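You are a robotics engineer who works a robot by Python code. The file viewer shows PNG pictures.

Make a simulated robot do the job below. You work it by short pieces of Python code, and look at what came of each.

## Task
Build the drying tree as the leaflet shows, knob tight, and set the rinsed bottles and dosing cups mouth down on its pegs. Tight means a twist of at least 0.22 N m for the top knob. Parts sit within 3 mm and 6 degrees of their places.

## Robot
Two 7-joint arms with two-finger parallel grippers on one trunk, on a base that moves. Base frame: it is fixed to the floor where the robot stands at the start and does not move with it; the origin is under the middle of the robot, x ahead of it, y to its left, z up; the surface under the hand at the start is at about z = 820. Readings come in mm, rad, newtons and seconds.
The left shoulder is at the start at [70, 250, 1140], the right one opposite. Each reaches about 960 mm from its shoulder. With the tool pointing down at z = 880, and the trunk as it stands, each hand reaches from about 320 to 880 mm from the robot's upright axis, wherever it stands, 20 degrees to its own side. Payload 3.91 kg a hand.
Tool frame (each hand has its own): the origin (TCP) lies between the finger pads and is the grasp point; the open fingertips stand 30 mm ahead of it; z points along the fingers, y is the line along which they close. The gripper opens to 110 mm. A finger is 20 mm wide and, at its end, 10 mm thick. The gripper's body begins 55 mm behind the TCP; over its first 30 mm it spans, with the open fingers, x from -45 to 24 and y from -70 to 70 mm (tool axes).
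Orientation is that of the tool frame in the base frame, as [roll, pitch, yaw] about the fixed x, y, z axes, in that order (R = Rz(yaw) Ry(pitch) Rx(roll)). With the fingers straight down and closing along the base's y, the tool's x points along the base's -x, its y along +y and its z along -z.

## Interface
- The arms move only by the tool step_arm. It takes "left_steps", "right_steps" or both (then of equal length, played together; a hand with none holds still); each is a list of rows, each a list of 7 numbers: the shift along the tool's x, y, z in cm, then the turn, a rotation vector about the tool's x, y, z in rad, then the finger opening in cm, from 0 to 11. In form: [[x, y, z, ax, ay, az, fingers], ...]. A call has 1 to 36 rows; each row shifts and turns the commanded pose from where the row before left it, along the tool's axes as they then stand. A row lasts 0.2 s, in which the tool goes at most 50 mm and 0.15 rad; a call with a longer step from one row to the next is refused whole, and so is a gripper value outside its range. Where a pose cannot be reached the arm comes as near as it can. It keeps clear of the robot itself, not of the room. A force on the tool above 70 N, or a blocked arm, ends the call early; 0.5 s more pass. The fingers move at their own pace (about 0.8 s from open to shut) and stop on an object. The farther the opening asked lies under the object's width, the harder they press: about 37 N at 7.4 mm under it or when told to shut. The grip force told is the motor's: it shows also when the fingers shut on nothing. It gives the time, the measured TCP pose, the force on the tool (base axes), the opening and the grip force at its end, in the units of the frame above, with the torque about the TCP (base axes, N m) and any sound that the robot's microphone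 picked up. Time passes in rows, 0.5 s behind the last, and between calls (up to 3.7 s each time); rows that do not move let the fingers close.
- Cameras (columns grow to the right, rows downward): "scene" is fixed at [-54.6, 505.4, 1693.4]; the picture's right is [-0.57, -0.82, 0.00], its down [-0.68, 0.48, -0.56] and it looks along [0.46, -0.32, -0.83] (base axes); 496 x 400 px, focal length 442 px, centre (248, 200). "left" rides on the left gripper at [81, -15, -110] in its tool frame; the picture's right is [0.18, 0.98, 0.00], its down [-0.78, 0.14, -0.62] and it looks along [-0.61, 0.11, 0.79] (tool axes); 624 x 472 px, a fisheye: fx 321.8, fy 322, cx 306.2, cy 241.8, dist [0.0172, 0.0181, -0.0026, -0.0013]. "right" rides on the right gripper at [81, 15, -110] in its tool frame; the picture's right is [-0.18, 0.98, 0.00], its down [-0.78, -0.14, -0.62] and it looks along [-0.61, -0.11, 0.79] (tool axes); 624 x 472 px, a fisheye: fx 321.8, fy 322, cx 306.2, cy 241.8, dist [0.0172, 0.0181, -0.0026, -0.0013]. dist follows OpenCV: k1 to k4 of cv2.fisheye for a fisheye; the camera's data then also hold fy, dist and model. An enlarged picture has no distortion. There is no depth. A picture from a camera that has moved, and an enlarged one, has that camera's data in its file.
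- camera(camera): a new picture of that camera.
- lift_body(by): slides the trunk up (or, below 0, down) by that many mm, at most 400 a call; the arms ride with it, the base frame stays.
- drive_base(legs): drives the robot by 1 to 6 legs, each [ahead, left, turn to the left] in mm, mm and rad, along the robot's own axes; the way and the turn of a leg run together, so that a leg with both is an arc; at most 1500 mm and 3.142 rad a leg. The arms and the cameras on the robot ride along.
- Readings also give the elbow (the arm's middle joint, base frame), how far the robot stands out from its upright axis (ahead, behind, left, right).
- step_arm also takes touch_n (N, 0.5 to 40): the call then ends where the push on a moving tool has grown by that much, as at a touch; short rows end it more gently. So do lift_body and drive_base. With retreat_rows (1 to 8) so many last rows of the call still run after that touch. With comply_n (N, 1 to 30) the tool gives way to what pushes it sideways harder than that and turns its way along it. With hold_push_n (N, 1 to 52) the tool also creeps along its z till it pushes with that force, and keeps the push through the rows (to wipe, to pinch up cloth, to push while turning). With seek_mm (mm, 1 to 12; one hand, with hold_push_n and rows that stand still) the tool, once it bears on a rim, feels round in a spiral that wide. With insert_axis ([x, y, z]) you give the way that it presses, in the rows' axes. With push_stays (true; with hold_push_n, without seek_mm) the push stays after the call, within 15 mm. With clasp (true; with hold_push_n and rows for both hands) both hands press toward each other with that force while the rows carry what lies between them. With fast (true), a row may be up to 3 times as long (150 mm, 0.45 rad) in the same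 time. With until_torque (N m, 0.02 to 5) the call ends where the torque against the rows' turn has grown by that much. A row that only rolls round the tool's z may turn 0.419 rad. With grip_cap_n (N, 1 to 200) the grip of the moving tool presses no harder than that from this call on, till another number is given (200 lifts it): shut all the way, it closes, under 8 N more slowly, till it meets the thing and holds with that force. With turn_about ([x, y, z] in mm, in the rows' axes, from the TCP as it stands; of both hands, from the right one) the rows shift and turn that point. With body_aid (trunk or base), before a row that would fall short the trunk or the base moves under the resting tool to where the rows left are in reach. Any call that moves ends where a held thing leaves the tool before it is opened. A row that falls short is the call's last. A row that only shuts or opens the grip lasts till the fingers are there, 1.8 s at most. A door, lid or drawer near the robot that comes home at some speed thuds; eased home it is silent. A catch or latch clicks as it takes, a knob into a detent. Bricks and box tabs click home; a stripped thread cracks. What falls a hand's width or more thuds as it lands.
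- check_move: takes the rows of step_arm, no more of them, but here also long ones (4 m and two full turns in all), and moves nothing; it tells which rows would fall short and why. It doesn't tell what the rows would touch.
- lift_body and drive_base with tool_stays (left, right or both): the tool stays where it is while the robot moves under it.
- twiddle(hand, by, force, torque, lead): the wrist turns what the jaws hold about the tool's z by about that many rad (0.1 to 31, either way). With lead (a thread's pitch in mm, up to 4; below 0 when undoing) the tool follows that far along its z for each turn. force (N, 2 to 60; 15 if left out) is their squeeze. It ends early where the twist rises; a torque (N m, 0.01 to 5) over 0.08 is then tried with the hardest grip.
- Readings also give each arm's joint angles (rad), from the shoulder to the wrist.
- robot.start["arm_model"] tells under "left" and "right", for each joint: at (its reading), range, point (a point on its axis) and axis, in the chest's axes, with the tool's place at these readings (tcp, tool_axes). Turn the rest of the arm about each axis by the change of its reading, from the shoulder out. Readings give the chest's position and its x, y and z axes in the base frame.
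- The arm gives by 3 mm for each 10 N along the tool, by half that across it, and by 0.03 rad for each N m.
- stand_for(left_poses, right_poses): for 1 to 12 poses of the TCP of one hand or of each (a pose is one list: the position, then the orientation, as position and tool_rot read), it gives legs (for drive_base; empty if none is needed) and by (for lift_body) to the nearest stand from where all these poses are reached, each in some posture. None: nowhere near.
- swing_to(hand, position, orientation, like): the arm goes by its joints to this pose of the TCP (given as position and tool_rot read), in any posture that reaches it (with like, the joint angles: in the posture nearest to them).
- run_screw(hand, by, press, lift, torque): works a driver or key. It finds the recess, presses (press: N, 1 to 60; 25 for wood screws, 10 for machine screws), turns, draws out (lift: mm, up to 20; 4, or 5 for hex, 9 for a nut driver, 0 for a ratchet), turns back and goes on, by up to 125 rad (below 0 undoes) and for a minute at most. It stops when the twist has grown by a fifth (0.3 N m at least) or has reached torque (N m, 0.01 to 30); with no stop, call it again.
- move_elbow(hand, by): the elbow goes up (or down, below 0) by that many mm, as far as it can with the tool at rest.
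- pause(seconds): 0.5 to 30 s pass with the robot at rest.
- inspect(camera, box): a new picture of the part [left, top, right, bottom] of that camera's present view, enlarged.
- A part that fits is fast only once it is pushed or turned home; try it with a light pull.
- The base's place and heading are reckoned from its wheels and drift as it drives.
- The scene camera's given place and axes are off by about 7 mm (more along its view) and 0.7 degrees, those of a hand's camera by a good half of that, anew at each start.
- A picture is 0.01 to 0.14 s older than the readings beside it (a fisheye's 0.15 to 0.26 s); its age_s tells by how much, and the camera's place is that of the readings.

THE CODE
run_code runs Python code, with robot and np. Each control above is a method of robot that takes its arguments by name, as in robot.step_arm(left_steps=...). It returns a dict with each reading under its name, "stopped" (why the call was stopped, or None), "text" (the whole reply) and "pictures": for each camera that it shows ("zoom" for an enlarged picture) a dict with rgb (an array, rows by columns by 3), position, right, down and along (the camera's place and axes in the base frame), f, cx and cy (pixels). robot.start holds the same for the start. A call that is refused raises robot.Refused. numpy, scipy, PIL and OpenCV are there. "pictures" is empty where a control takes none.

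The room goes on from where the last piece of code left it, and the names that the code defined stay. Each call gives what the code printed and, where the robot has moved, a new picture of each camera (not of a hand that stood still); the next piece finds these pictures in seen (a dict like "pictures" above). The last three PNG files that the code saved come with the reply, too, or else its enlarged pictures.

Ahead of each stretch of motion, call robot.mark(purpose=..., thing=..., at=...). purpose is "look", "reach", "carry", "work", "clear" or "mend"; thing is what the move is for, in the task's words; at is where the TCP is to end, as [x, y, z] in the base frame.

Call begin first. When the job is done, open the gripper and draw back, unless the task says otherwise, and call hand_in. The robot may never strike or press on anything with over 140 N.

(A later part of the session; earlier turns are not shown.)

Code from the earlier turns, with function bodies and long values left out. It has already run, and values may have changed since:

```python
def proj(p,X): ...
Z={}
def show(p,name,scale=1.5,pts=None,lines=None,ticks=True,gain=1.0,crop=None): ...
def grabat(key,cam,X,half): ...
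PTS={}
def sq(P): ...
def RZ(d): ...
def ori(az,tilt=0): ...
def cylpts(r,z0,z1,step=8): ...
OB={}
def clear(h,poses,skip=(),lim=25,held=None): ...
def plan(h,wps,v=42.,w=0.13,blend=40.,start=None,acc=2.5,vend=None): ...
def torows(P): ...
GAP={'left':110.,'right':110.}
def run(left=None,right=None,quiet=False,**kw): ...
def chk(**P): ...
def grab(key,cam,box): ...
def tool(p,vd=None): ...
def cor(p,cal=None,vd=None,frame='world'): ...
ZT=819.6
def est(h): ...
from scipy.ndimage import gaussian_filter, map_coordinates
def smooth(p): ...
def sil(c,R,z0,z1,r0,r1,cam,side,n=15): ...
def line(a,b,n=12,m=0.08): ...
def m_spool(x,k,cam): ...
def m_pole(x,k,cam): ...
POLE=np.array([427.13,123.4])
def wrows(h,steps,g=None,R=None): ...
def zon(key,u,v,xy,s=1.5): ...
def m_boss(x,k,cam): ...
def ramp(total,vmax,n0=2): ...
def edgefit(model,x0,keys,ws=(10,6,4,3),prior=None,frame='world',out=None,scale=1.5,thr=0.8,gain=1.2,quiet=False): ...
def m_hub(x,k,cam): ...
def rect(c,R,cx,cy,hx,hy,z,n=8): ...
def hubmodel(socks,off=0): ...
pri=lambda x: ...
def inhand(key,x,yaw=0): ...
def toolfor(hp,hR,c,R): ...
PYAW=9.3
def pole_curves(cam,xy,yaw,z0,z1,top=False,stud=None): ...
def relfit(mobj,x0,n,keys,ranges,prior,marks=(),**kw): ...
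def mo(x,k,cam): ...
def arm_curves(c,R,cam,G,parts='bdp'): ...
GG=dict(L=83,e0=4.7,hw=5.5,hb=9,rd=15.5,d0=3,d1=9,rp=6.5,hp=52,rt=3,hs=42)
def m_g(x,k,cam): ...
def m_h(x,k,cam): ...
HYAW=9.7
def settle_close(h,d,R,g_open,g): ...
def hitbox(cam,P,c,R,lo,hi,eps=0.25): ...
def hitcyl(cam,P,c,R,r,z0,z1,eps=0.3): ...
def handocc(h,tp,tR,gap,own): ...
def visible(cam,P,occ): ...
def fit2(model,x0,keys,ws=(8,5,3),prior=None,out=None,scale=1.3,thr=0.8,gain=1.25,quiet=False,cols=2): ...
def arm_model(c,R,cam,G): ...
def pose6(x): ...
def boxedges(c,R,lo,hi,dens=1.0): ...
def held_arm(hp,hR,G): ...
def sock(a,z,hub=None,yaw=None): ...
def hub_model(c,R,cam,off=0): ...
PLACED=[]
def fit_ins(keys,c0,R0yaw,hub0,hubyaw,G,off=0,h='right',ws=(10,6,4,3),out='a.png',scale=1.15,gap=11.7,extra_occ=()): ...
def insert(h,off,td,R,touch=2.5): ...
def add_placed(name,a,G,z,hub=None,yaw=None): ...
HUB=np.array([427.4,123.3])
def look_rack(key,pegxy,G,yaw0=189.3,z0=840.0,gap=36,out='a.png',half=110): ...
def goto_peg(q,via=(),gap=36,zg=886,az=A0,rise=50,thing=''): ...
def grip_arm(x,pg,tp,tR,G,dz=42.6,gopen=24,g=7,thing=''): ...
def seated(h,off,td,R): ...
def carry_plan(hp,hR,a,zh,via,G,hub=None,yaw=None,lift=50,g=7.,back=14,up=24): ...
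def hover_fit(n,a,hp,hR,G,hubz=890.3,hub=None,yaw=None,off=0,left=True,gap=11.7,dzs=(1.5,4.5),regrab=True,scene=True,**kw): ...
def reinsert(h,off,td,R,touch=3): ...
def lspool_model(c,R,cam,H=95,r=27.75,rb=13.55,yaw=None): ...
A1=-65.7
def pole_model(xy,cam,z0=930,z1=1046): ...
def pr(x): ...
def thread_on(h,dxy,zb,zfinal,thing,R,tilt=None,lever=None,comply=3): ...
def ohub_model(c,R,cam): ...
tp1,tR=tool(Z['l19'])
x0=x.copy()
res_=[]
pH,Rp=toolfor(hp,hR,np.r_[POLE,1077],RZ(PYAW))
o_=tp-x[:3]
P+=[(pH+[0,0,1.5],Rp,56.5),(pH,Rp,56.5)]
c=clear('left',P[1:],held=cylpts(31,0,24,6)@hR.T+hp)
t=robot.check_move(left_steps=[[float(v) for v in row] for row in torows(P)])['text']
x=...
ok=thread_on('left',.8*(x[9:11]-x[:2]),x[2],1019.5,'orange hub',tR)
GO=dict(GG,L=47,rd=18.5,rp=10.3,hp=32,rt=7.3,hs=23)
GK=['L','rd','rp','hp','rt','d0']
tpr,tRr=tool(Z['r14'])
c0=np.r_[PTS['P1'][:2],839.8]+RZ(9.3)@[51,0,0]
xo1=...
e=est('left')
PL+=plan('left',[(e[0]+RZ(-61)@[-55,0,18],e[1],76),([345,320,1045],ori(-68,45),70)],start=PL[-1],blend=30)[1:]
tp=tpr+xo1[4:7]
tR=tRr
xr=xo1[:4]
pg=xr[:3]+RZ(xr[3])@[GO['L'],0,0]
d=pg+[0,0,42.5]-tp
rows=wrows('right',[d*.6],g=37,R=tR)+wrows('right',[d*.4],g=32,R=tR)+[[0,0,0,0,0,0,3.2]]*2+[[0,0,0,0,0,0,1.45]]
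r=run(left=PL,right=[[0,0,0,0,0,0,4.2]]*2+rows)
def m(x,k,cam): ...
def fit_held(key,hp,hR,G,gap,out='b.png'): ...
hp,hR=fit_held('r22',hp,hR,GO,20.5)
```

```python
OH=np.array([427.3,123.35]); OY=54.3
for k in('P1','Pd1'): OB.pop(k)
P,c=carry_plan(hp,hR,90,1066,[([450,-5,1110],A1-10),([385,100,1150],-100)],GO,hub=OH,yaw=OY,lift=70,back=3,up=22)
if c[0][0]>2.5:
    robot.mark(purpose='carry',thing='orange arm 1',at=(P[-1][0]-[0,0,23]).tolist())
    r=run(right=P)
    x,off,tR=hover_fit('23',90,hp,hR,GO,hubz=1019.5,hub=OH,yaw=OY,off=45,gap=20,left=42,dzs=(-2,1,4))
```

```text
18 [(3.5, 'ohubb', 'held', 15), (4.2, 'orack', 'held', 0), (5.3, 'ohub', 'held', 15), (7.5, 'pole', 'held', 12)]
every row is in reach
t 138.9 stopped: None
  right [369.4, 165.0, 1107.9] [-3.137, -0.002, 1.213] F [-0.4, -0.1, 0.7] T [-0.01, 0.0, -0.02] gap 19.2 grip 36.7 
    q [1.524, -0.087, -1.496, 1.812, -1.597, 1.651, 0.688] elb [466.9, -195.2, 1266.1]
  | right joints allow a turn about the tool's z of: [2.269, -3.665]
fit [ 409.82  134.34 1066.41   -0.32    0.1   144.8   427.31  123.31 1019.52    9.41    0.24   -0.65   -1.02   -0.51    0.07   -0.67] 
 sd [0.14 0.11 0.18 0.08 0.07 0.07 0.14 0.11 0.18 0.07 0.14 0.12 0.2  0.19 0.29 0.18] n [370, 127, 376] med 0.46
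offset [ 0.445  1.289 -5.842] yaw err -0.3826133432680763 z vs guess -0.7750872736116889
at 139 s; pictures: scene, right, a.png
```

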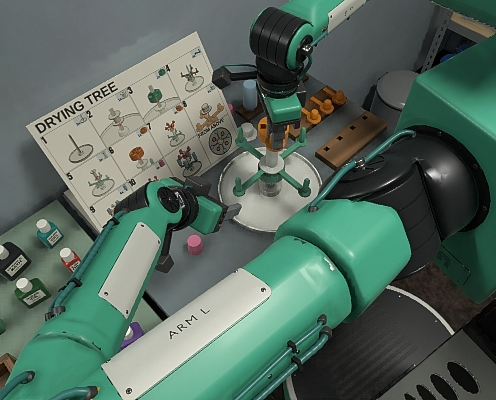

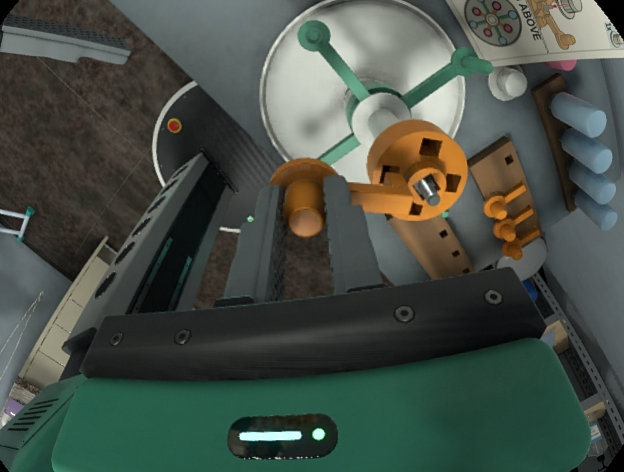

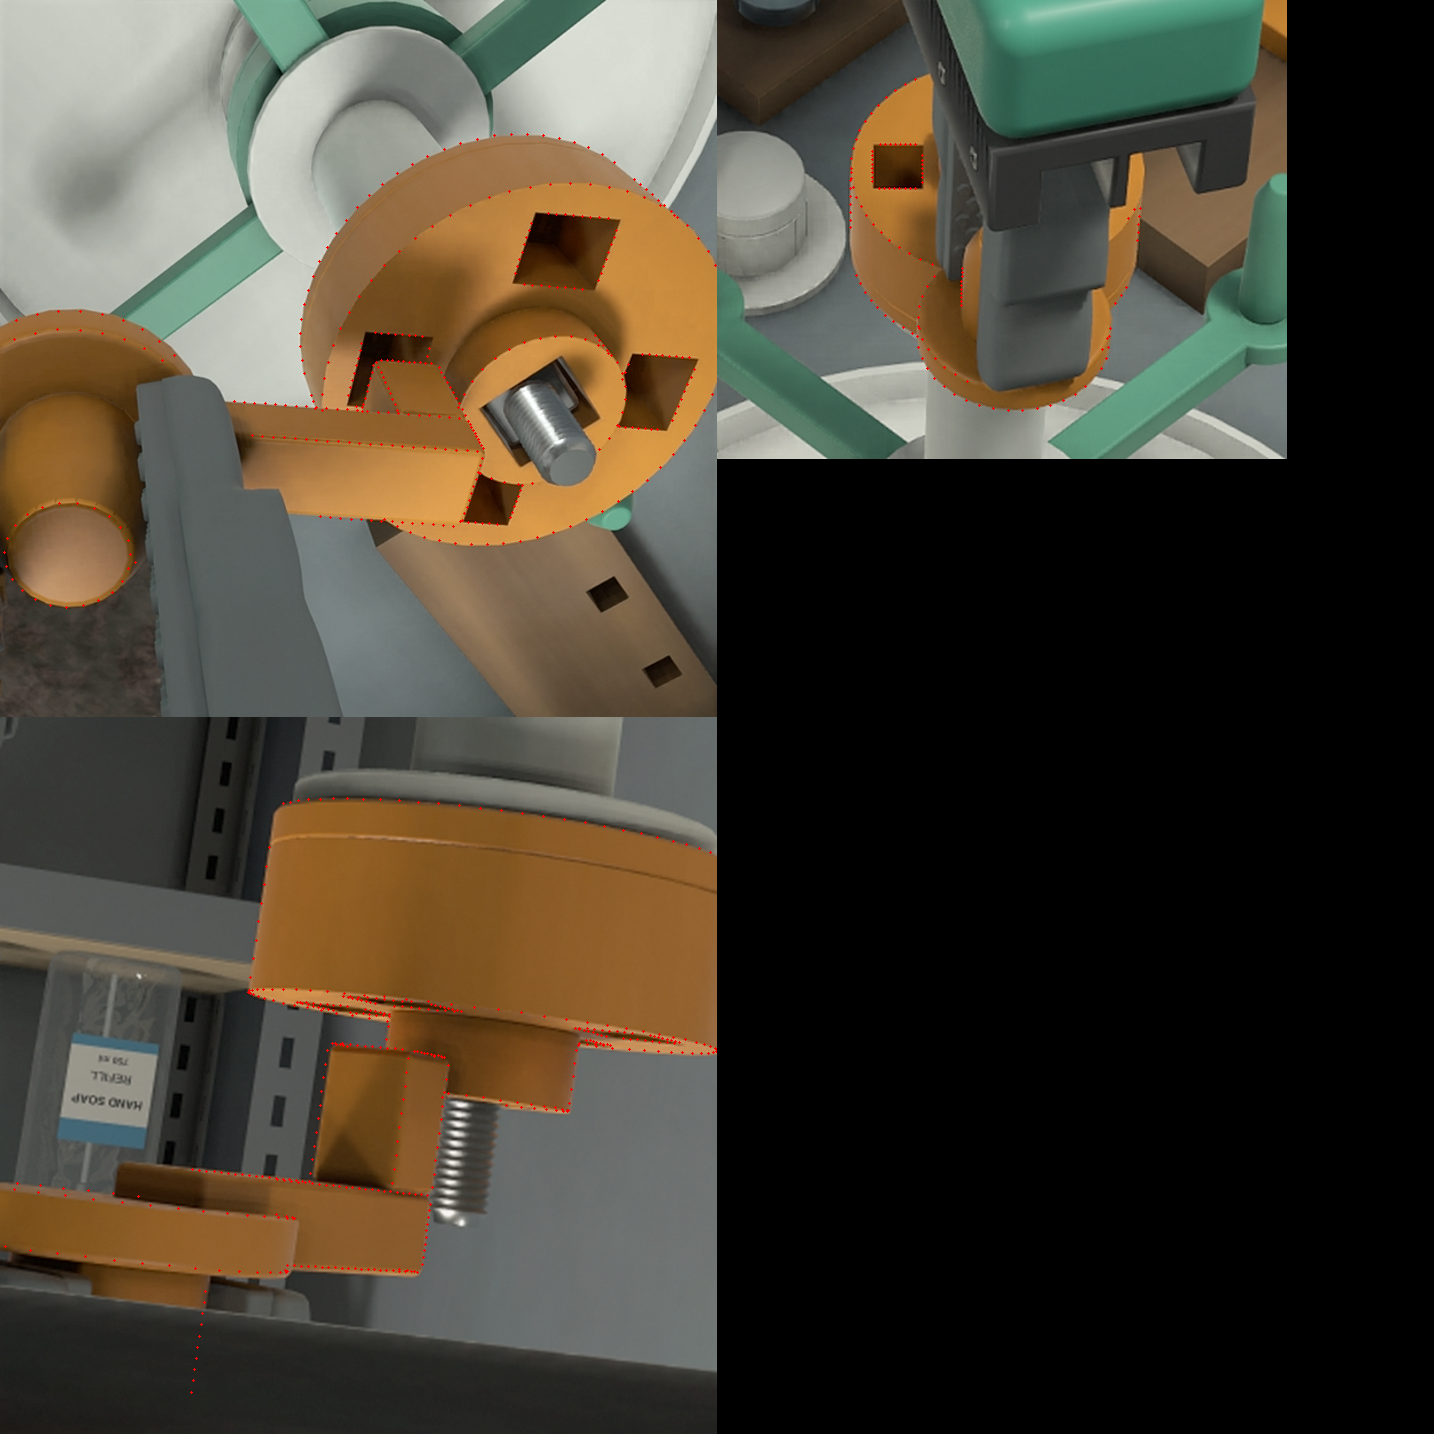

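```python
old=x.copy()
x,off,tR=hover_fit('24',90,hp,hR,GO,hubz=1019.5,hub=OH,yaw=OY,off=45,gap=20,left=42,dzs=(-1,),out=None)
print(x[:6]-old[:6], Z['r24']['position']-Z['r23']['position'])
```

```text
fit [ 409.76  134.34 1066.41   -0.22    0.15  144.73  427.27  123.32 1019.53    9.4     0.18   -0.6    -0.93   -0.53    0.06   -0.66] 
 sd [0.14 0.11 0.18 0.08 0.06 0.07 0.14 0.11 0.18 0.07 0.14 0.12 0.2  0.18 0.29 0.18] n [372, 127, 375] med 0.43
offset [ 0.473  1.277 -5.834] yaw err -0.33336978339352186 z vs guess -0.7704124024953671
[-0.055 -0.001  0.005  0.102  0.046 -0.064] [0. 0. 0.]
at 139 s; pictures: 320_zoom.png, 321_zoom.png, 323_zoom.png
```

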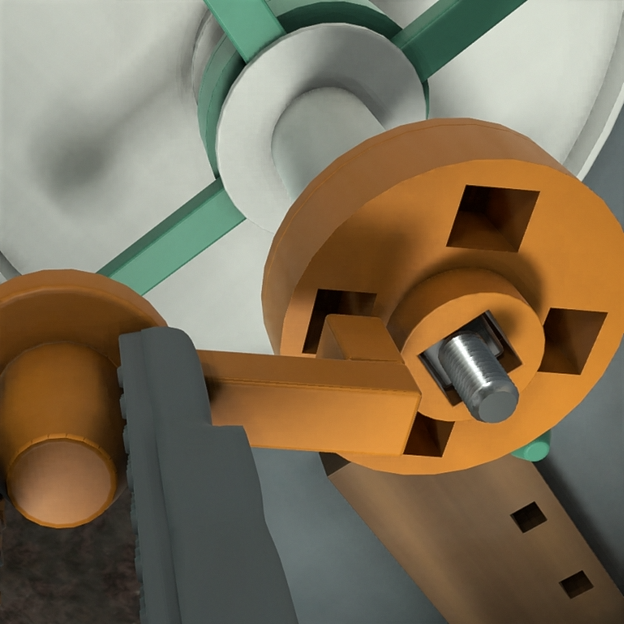

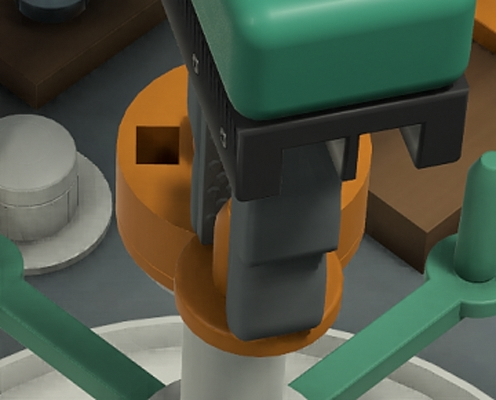

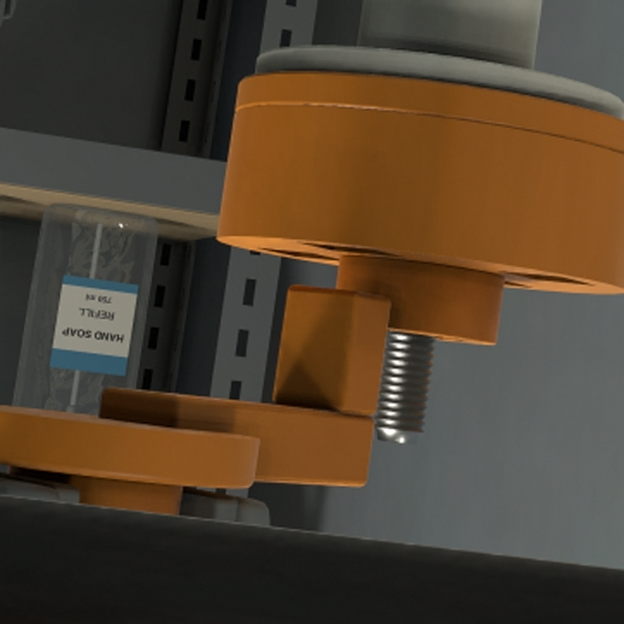

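```python
ok=seated('right',off*[.75,.75,1],17.15,tR); print(ok)
if not ok:
    x,off,tR=hover_fit('25',90,hp,hR,GO,hubz=1019.5,hub=OH,yaw=OY,off=45,gap=20,left=42,dzs=(-1,1))
else:
    est('right'); show(grabat('t','right',np.r_[OH,1043],70),'a.png',1.2)
```

```text
t 142.4 stopped: stopped in row 15 (right hand): the force on the tool changed by as much as was asked; the commanded pose now lies on the row's line, as far along as the tool got
  right [370.1, 166.1, 1084.2] [-3.137, -0.002, 1.213] F [0.5, 0.3, 0.2] T [0.0, -0.01, -0.03] gap 19.2 grip 37.0 
    q [1.496, -0.089, -1.534, 1.808, -1.634, 1.623, 0.682] elb [468.3, -194.6, 1256.8]
  | right joints allow a turn about the tool's z of: [2.269, -3.665]
  | stopped in row 15 (right hand): the force on the tool changed by as much as was asked; the commanded pose now lies on the row's line, as far along as the tool got
went down 23.2 to rim 5.8 to seat 23.0 rows 15
True
at 142 s; pictures: scene, right, a.png
```

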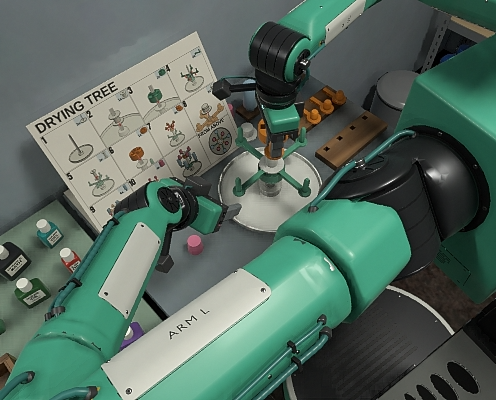

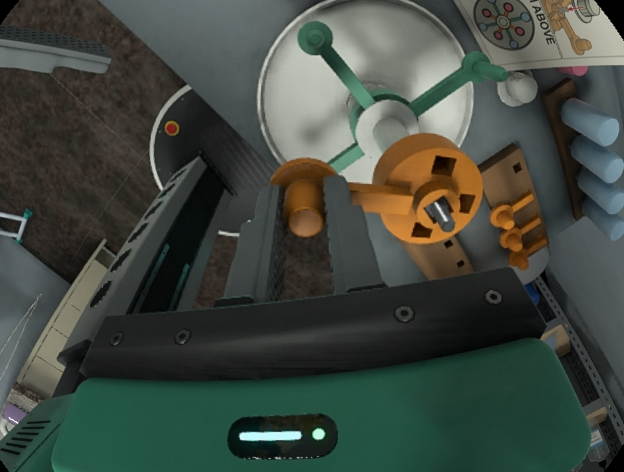

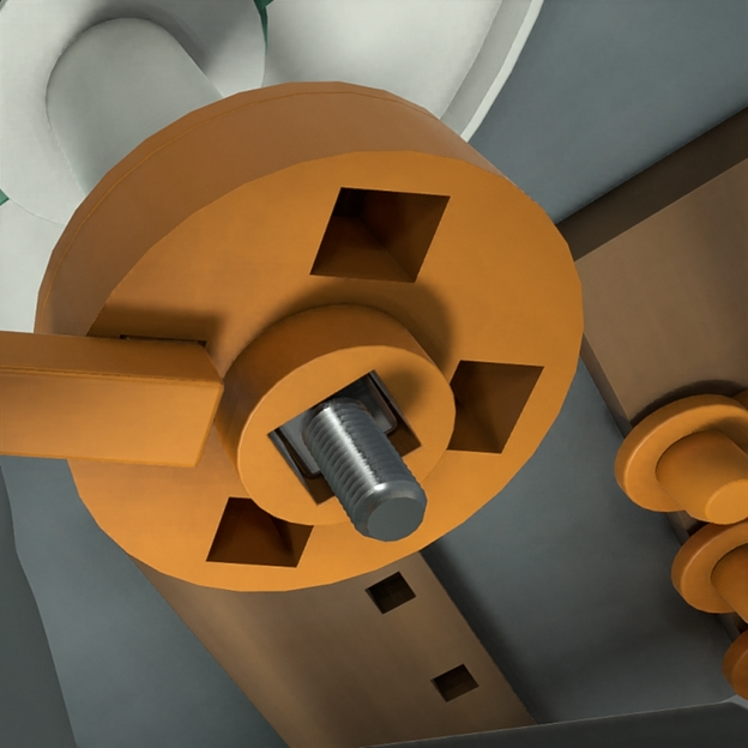

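```python
add_placed('oNL',90,GO,1043.4,OH,OY)
OB['bottles']=('box',690,-85,9.3,22,105,ZT,920)
def goto_peg(q,via=(),gap=42,zg=886,az=A1,rise=35,thing='',gopen=37.):
    e=est('right'); P=[e,(e[0],e[1],gopen)]
    P+=plan('right',[(e[0]+[0,0,rise+15],e[1],gopen+2)]+list(via)+[([q[0],q[1],zg+60],ori(az),gap),([q[0],q[1],zg],ori(az),gap)],start=P[-1],blend=[15]+[60]*len(via)+[30],w=.145,v=42)[1:]
    c=clear('right',P[2:],lim=15); print(len(P),c); chk(right=P); assert not c or c[0][0]>2
    robot.mark(purpose='reach',thing=thing,at=P[-1][0].tolist()); return P
def orange_cycle(i,a,via_back,via,key,az=A1):
    P=goto_peg(PTS[f'P{i}'],via=via_back,thing=f'orange arm {i}',az=az)
    r=run(right=P); assert r['stopped'] is None
    x,pg,tp,tR=look_rack(key+'a',PTS[f'P{i}'][:2],GO,gap=42,out='b.png',half=100)
    assert fit2.med<.8 and np.abs((pg-tp)[:2]).max()<5
    r,hp,hR=grip_arm(x,pg,tp,tR,GO,dz=43,gopen=32,g=13,thing=f'orange arm {i}'); assert 17<r['right_finger_gap']<22
    hp,hR=fit_held(key+'b',hp,hR,GO,20,out=None)
    for k in(f'P{i}',f'Pd{i}'): OB.pop(k)
    P,c=carry_plan(hp,hR,a,1066.5,via,GO,hub=OH,yaw=OY,lift=70,back=3,up=22,g=13.); assert c[0][0]>2.5
    robot.mark(purpose='carry',thing=f'orange arm {i}',at=(P[-1][0]-[0,0,23]).tolist())
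    r=run(right=P)
    return (hp,hR)+hover_fit(key,a,hp,hR,GO,hubz=1019.5,hub=OH,yaw=OY,off=45,gap=20,left=42,dzs=(-2,1,4))
hp,hR,x,off,tR=orange_cycle(2,0,[([440,30,1130],ori(-85),42)],[([530,10,1100],-125),([505,135,1145],-185)],'26')
```

```text
17 [(6.7, 'Pd2', 'finger', 14), (7.1, 'oNLpeg', 'finger', 0), (7.5, 'orack', 'finger', 14), (10.6, 'P2', 'finger', 14), (10.6, 'oNLbar', 'finger', 0), (10.7, 'oNLdisc', 'finger', 0)]
every row is in reach
t 146.2 stopped: None
  right [538.5, -99.4, 885.4] [3.137, 0.003, 1.991] F [-0.6, 0.1, -0.3] T [-0.01, -0.01, -0.04] gap 41.2 grip 0.0 
    q [1.234, 0.534, -1.679, 1.733, -1.918, 1.346, -0.737] elb [405.0, -439.2, 1163.5]
  | right joints allow a turn about the tool's z of: [4.363, -2.269]
fit [587.72 -89.54 837.5  189.53] 
 sd [0.04 0.09 0.14 0.08] n [144] med 0.52
peg-tcp [  0.24    1.443 -48.885]
t 147.4 stopped: None
  right [536.5, -96.1, 879.6] [3.138, 0.004, 1.993] F [-0.5, 0.2, 3.4] T [-0.01, 0.02, -0.01] gap 19.1 grip 29.2 
    q [1.225, 0.524, -1.682, 1.723, -1.923, 1.34, -0.735] elb [403.0, -431.7, 1163.5]
  | left_mean force: [-0.03, -0.02, -0.09]
  | right_mean force: [0.09, 0.08, 1.84]
  | right joints allow a turn about the tool's z of: [4.363, -2.269]
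fit [ 585.63  -87.95  841.13 -170.98] 
 sd [0.09 0.12 0.21 0.1 ] n [101] med 0.75
in hand [-12.6  48.2  43.3] -> [-13.1  48.   38.6]
24 [(3.7, 'ohubb', 'held', 21), (5.8, 'ohub', 'held', 21), (7.3, 'orack', 'held', 0), (7.5, 'pole', 'held', 21), (14.1, 'oNLbar', 'held', 20)]
every row is in reach
t 152.6 stopped: None
  right [471.5, 180.4, 1105.0] [-3.139, 0.005, -0.363] F [0.4, 0.5, -0.2] T [0.0, 0.01, -0.01] gap 19.1 grip 28.8 
    q [1.471, -0.099, -1.443, 1.529, -1.677, 1.696, 1.977] elb [462.6, -189.9, 1251.1]
  | right joints allow a turn about the tool's z of: [1.047, -4.887]
fit [ 441.12  139.67 1070.32    0.47    1.04   54.93  426.33  124.14 1019.48    9.55   -0.12   -0.4     1.56   -0.12   -1.18   -0.87] 
 sd [0.14 0.11 0.18 0.09 0.11 0.08 0.13 0.11 0.17 0.09 0.17 0.11 0.23 0.21 0.33 0.17] n [227, 365, 195] med 0.47
offset [-2.3    1.432 -9.791] yaw err -0.37750002268730043 z vs guess 3.166361230315715
at 153 s; pictures: scene, right, b.png, a.png
```

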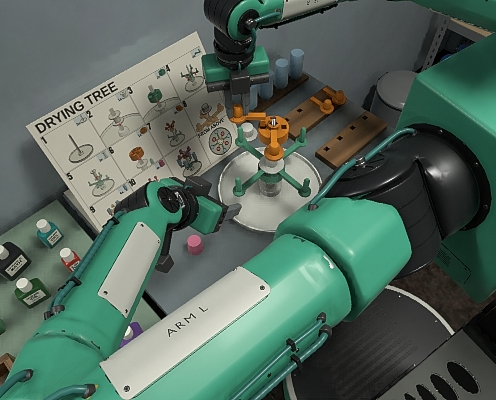

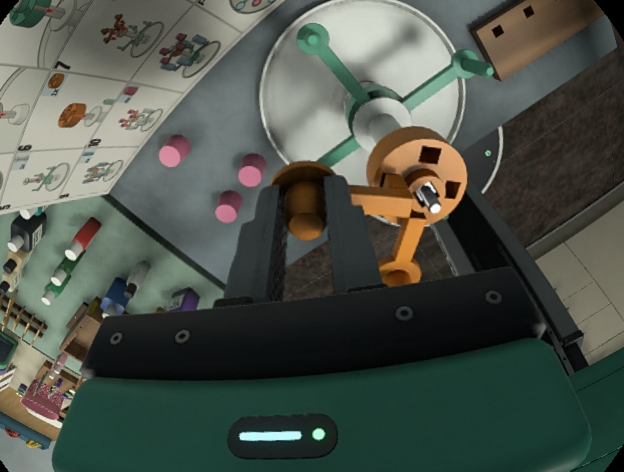

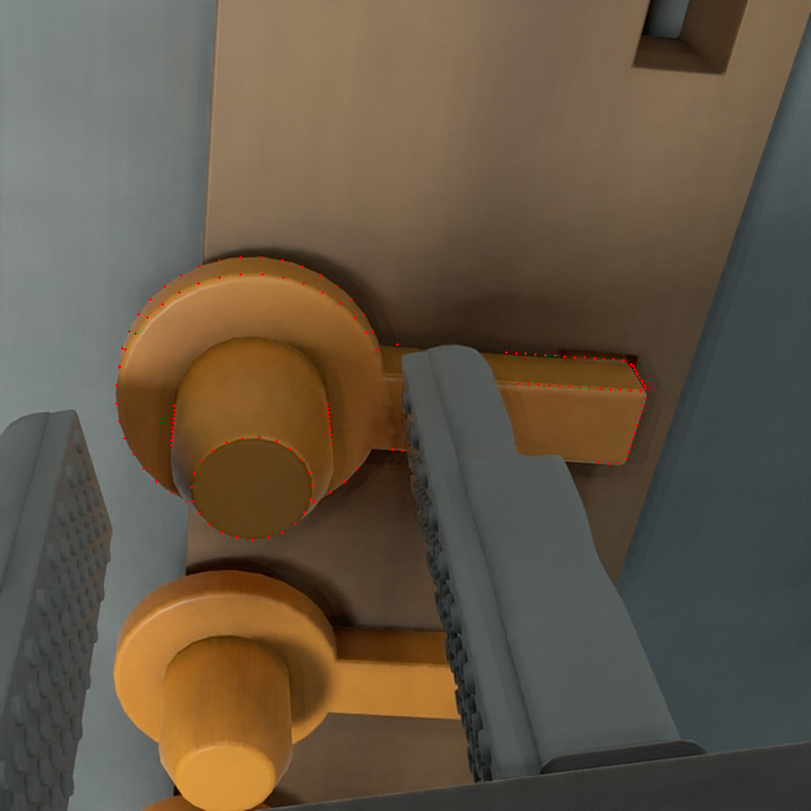

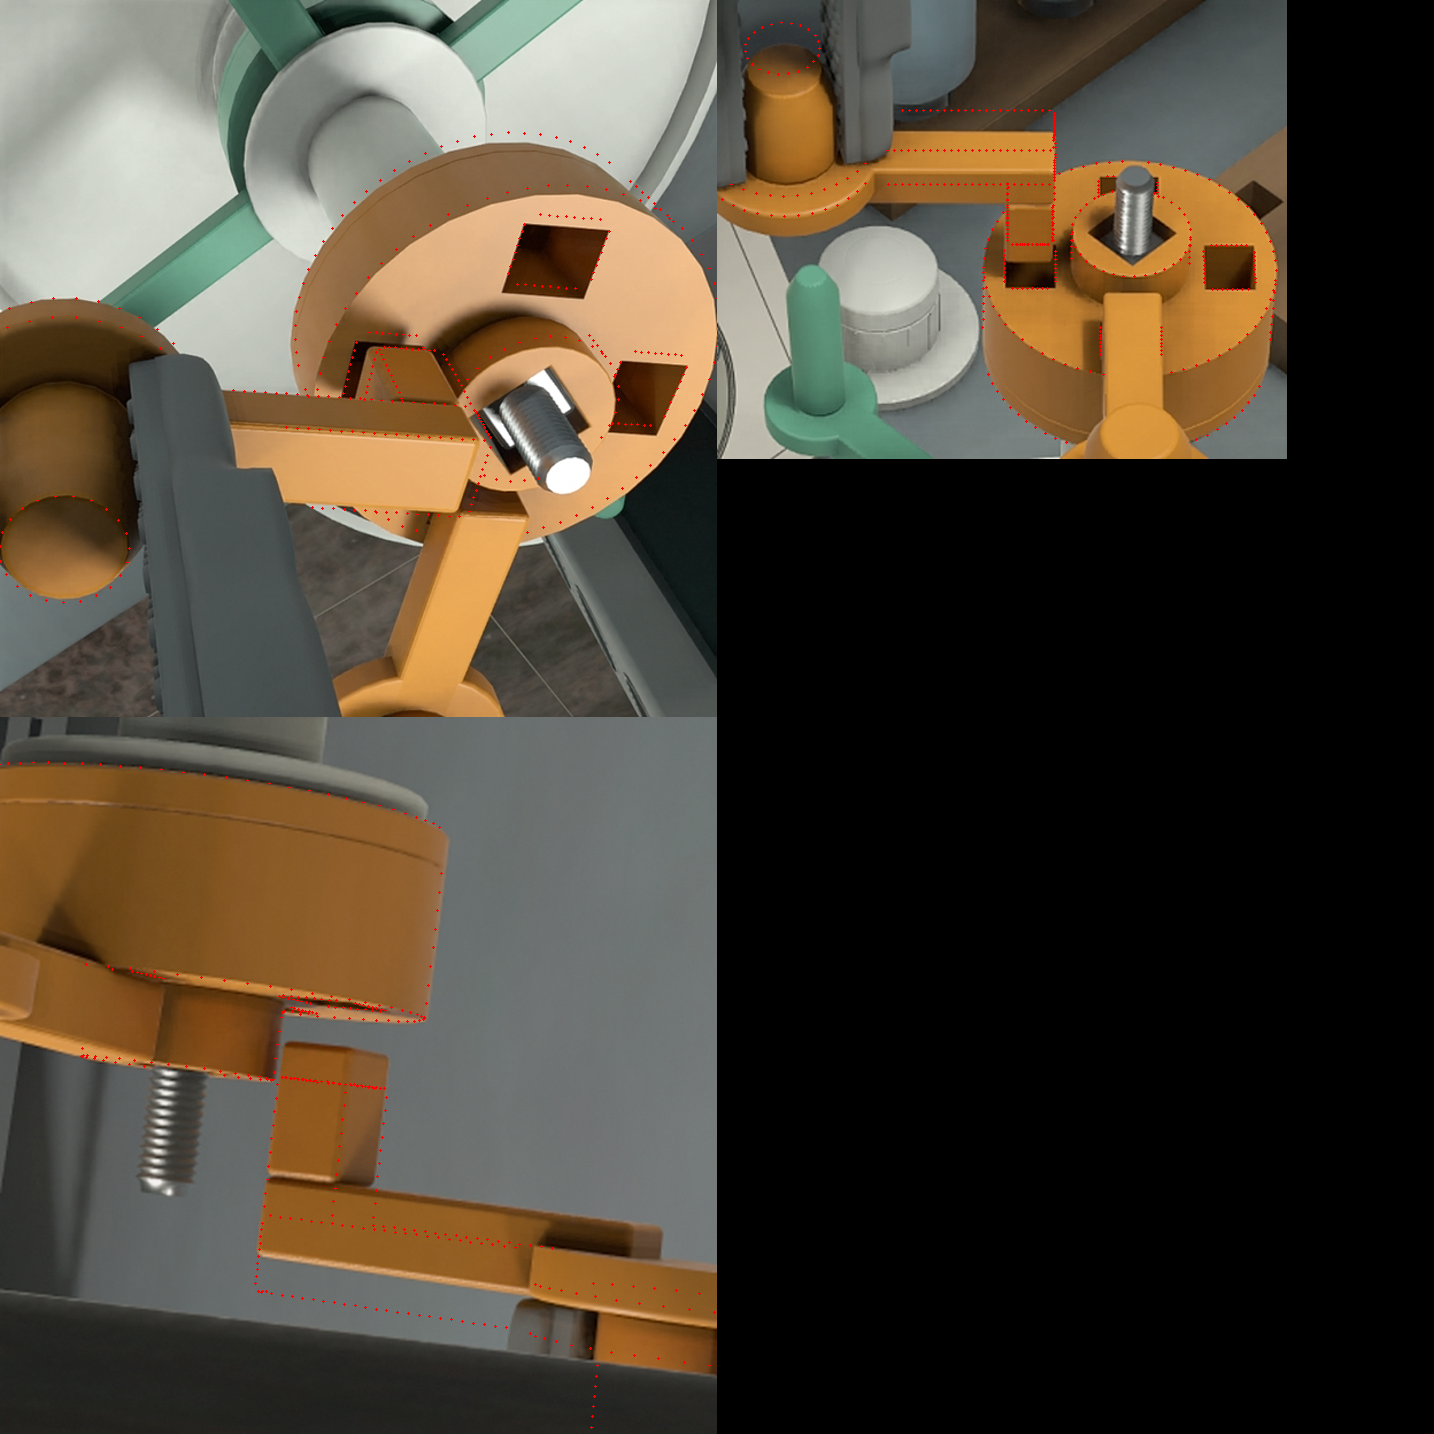

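```python
def edgescore(model,x,keys):
    tot=0
    for k in keys:
        C=cor(Z[k]); cam=np.asarray(C['position']); cs,oc,d=model(x,k,cam); P=np.vstack(cs); U=proj(C,P-d); sp=np.cumsum([len(c) for c in cs])[:-1]
        T=np.vstack([np.gradient(u,axis=0) for u in np.split(U,sp)]); N=np.c_[-T[:,1],T[:,0]]; N/=np.linalg.norm(N,axis=1)[:,None]+1e-9
        im=smooth(Z[k]); ok=visible(cam+d,P,oc)&(U[:,0]>3)&(U[:,1]>3)&(U[:,0]<im.shape[1]-3)&(U[:,1]<im.shape[0]-3)
        V=[np.stack([map_coordinates(im[...,c],[(U+s*N-.5)[:,1],(U+s*N-.5)[:,0]],order=1,mode='nearest') for c in range(3)],-1) for s in(-1.5,1.5)]
        tot+=np.minimum(np.linalg.norm(V[1]-V[0],axis=1)/3,4)[ok].sum()
    return tot
def hover_fit(n,a,hp,hR,G,hubz=890.3,hub=None,yaw=None,off=0,left=True,gap=11.7,dzs=(-3,0,3),regrab=True,scene=True,out='a.png',scale=1.15):
    hub=HUB if hub is None else hub; yaw=HYAW if yaw is None else yaw; h='right'
    e=est('right'); cs,Rs=sock(a,hubz+33,hub,yaw); keys=[f'r{n}']+([f's{n}'] if scene else [])+([f'l{n}'] if left else [])
    if regrab:
        grabat(keys[0],'right',cs+Rs@[12,0,0],85)
        if scene: grabat(f's{n}','scene',cs+Rs@[6,0,0],24)
        if left: est('left'); grabat(f'l{n}','left',cs+Rs@[5,0,0],38 if left is True else left)
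    hk=[k for k in keys if k[0]!='s']; tp,tR=tool(Z[keys[0]]); hub0=np.r_[hub,hubz]
    Rw=tR@hR; y0=np.degrees(np.arctan2(Rw[1,0],Rw[0,0])); y0=yaw+a+((y0-yaw-a+180)%360-180)
    static=[('b',np.r_[POLE,0],RZ(PYAW),[-6.3,-6.3,850],[6.3,6.3,1049]),('c',np.r_[POLE,0],np.eye(3),4.3,1040,1070)]
    for pc,pR,pG in PLACED: static+=arm_model(pc,pR,pc+[1,1,1],pG)[1]
    lt=tool(Z[keys[-1]]) if left else None
    def m(x,k,cam,part='both'):
        d=x[10+3*hk.index(k):13+3*hk.index(k)] if k in hk else np.zeros(3); c,R=pose6(x)
        o,oc=arm_model(c,R,cam+d,G); o2,oc2=hub_model(np.array(x[6:9]),RZ(x[9]),cam+d,off)
        oc=oc+oc2+handocc(h,tp+x[10:13],tR,gap,k==keys[0])+static+(handocc('left',lt[0]+d,lt[1],GAP['left'],True) if k[0]=='l' else [])
        return (o+o2 if part=='both' else o2 if part=='hub' else o),oc,d
    x=np.r_[tp+tR@hp,0,0,y0,hub0,yaw-off,np.zeros(3*len(hk))]
    for i,k in enumerate(hk):
        def mh(d,k,cam):
            y=x.copy(); y[10+3*i:13+3*i]=d; return m(y,k,cam,'hub')
        cand=[fit2(mh,d0,[k],ws=(18,10,5,3),prior=lambda d:d/1.5,quiet=True) for d0 in([0,0,0],[0,0,2],[0,0,-2])]
        x[10+3*i:13+3*i]=max(cand,key=lambda d:edgescore(mh,d,[k]))
    x[:3]+=x[10:13]; c0=x[:3].copy()
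    def ma(y,k,cam):
        z=x.copy(); z[:3]=y[:3]; z[5]=y[3]; return m(z,k,cam,'arm')
    cand=[fit2(ma,np.r_[c0+[0,0,dz],y0],keys,ws=(14,8,4),prior=lambda y:np.r_[(y[:3]-c0)/3,(y[3]-y0)/1.5],quiet=True) for dz in dzs]
    y=max(cand,key=lambda y:edgescore(ma,y,keys)); x[:3]=y[:3]; x[5]=y[3]
    x=fit2(m,x,keys,ws=(6,4,3,2.5),prior=lambda x:np.r_[x[3:5]/.7,(x[6:9]-hub0)/[.6,.6,.2],x[10:]/1.5],out=out,scale=scale)
    c,R=pose6(x); tb=c+R@[0,0,-G['td']]
    cs,Rs=sock(a,x[8]+23.9,x[6:8],x[9]+off); print('offset',cs-tb,'yaw err',x[9]+off+a-x[5],'vs guess',x[:3]-c0); return x,cs-tb,tR
x,off,tR=hover_fit('26',0,hp,hR,GO,hubz=1019.5,hub=OH,yaw=OY,off=45,gap=20,left=42,regrab=False)
```

```text
fit [ 440.21  140.16 1065.61   -0.4    -0.49   54.27  426.28  124.17 1019.4     9.51    0.33   -1.43    0.3    -0.18   -1.85   -1.04] 
 sd [0.14 0.1  0.17 0.07 0.09 0.08 0.13 0.1  0.17 0.07 0.15 0.1  0.2  0.2  0.29 0.17] n [334, 420, 267] med 0.48
offset [-1.883  1.227 -5.162] yaw err 0.243124078249501 vs guess [-2.423  1.294 -1.615]
at 153 s; pictures: a.png
```

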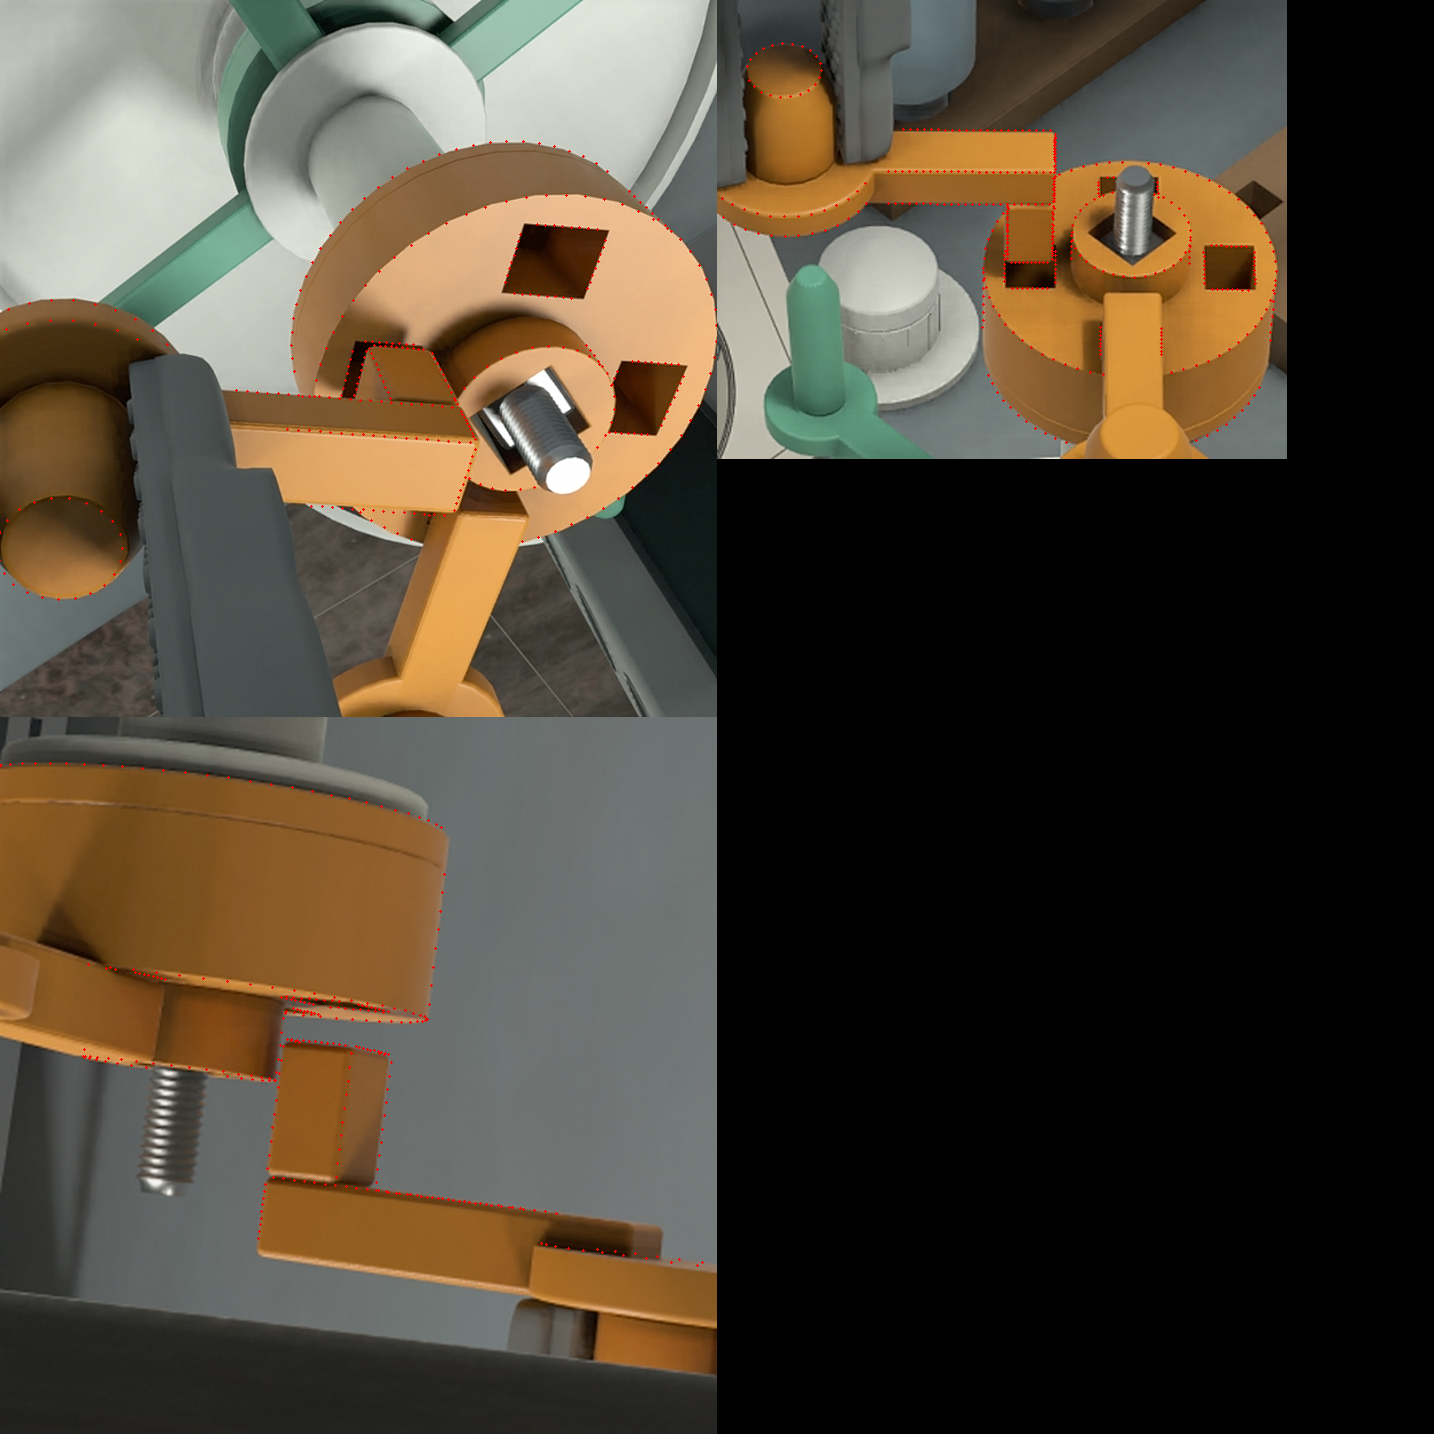

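```python
OH=np.array([426.4,124.0])
def try_insert(off,tR,key,a):
    ok=seated('right',off*[.8,.8,1],17.15,tR); print(ok)
    if not ok: return (ok,)+hover_fit(key,a,hp,hR,GO,hubz=1019.5,hub=OH,yaw=OY,off=45,gap=20,left=42)
    est('right'); show(grabat('t','right',np.r_[OH,1043],70),'a.png',1.2); return ok,None,off,tR
ok,x,off,tR=try_insert(off,tR,'27',0)
```

```text
t 156.1 stopped: stopped in row 15 (right hand): the force on the tool changed by as much as was asked; the commanded pose now lies on the row's line, as far along as the tool got
  right [469.9, 181.8, 1083.3] [-3.14, 0.004, -0.362] F [-0.1, -0.4, 0.5] T [-0.05, 0.0, -0.04] gap 19.1 grip 29.4 
    q [1.445, -0.099, -1.473, 1.529, -1.7, 1.672, 1.976] elb [461.1, -192.0, 1240.5]
  | right joints allow a turn about the tool's z of: [1.047, -4.887]
  | stopped in row 15 (right hand): the force on the tool changed by as much as was asked; the commanded pose now lies on the row's line, as far along as the tool got
went down 22.6 to rim 5.2 to seat 22.3 rows 15
True
at 156 s; pictures: scene, right, a.png
```

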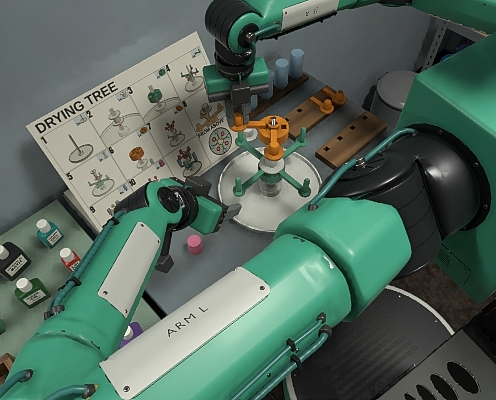

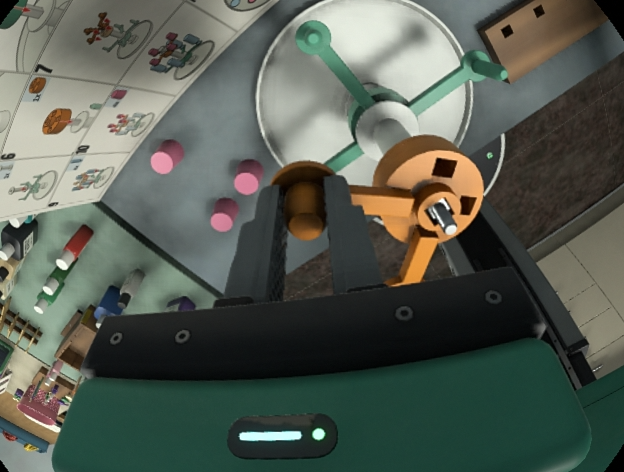

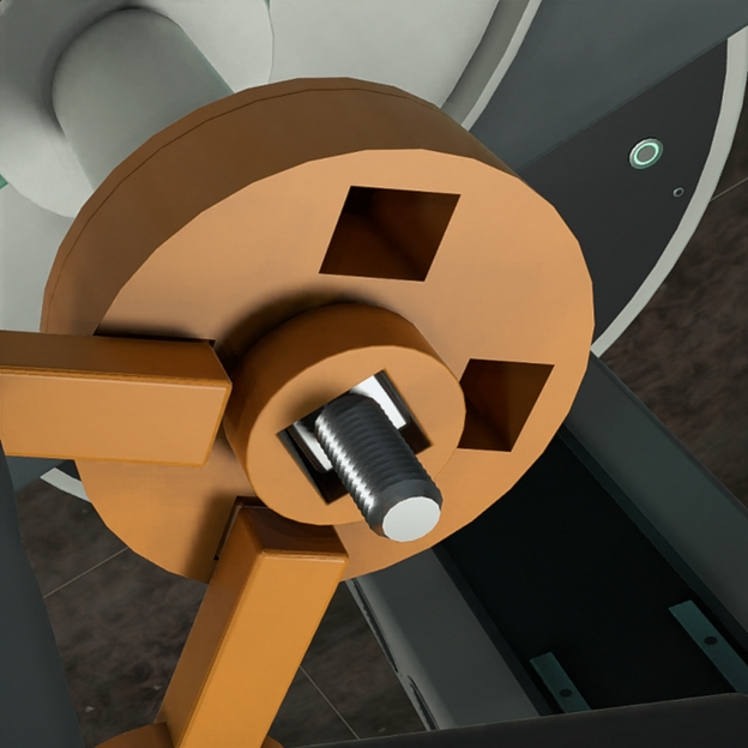

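```python
add_placed('oFL',0,GO,1043.4,OH,OY)
def orange_cycle(i,a,via_back,via,key,az=A1):
    P=goto_peg(PTS[f'P{i}'],via=via_back,thing=f'orange arm {i}',az=az)
    r=run(right=P); assert r['stopped'] is None
    x,pg,tp,tR=look_rack(key+'a',PTS[f'P{i}'][:2],GO,gap=42,out='b.png',half=100)
    assert fit2.med<.9 and np.abs((pg-tp)[:2]).max()<5
    r,hp,hR=grip_arm(x,pg,tp,tR,GO,dz=max(43,(tp-pg)[2]-3),gopen=32,g=13,thing=f'orange arm {i}'); assert 17<r['right_finger_gap']<22
    hp,hR=fit_held(key+'b',hp,hR,GO,20,out=None)
    for k in(f'P{i}',f'Pd{i}'): OB.pop(k)
    P,c=carry_plan(hp,hR,a,1067,via,GO,hub=OH,yaw=OY,lift=70,back=3,up=22,g=13.); assert c[0][0]>2.5
    robot.mark(purpose='carry',thing=f'orange arm {i}',at=(P[-1][0]-[0,0,23]).tolist())
    r=run(right=P)
    return (hp,hR)+hover_fit(key,a,hp,hR,GO,hubz=1019.5,hub=OH,yaw=OY,off=45,gap=20,left=42)
hp,hR,x,off,tR=orange_cycle(3,180,[([515,40,1125],ori(-160),42)],[([430,-20,1120],-35)],'28')
```

```text
23 [(6.7, 'Pd3', 'finger', 20), (7.5, 'orack', 'finger', 20), (7.9, 'oFLpeg', 'finger', 0), (8.8, 'oFLdisc', 'finger', 0), (8.9, 'oFLbar', 'finger', 0), (10.6, 'P3', 'finger', 20)]
every row is in reach
t 161.1 stopped: None
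  right [545.3, -149.4, 886.6] [-3.141, 0.0, 1.991] F [0.2, 0.3, 0.2] T [0.0, 0.0, 0.01] gap 41.3 grip 0.1 
    q [1.229, 0.637, -1.672, 1.745, -1.904, 1.325, -0.824] elb [382.2, -469.7, 1173.1]
  | right joints allow a turn about the tool's z of: [4.363, -2.094]
fit [ 595.52 -141.14  838.81  189.45] 
 sd [0.04 0.08 0.13 0.08] n [144] med 0.41
peg-tcp [  1.716   0.617 -48.766]
t 162.3 stopped: None
  right [544.9, -148.9, 884.3] [3.138, -0.004, 1.99] F [0.1, 0.7, 0.3] T [-0.01, -0.01, 0.0] gap 19.3 grip 29.3 
    q [1.225, 0.634, -1.672, 1.742, -1.909, 1.318, -0.826] elb [386.0, -469.8, 1172.6]
  | left_mean force: [-0.01, 0.24, -0.22]
  | right_mean force: [0.12, 0.0, 0.47]
  | right joints allow a turn about the tool's z of: [4.363, -2.094]
fit [ 595.25 -140.89  840.3  -170.63] 
 sd [0.06 0.09 0.15 0.08] n [132] med 0.61
in hand [-12.6  48.6  45.7] -> [-12.8  48.6  43.8]
17 [(3.5, 'ohubb', 'held', 14), (4.7, 'orack', 'held', 0), (6.3, 'ohub', 'held', 14), (7.6, 'pole', 'held', 11), (13.4, 'oNLbar', 'held', 14)]
every row is in reach
t 166.0 stopped: None
  right [385.3, 67.3, 1109.6] [3.14, -0.001, 2.778] F [0.1, -1.0, 0.0] T [-0.02, 0.06, 0.02] gap 19.3 grip 29.0 
    q [1.543, 0.162, -1.518, 2.025, -1.578, 1.623, -0.916] elb [468.5, -294.7, 1281.1]
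  | right joints allow a turn about the tool's z of: [3.84, -1.92]
fit [ 414.03  108.56 1066.49   -0.21   -0.13  234.25  426.23  124.07 1019.46    9.54    1.08    0.24    0.26   -1.1     0.2    -0.72] 
 sd [0.13 0.11 0.17 0.08 0.1  0.07 0.13 0.11 0.17 0.08 0.14 0.11 0.19 0.2  0.38 0.17] n [319, 378, 153] med 0.48
offset [-0.021 -1.532 -5.975] yaw err 0.2879627415241828 vs guess [-0.371 -0.141  0.18 ]
at 166 s; pictures: scene, right, b.png, a.png
```

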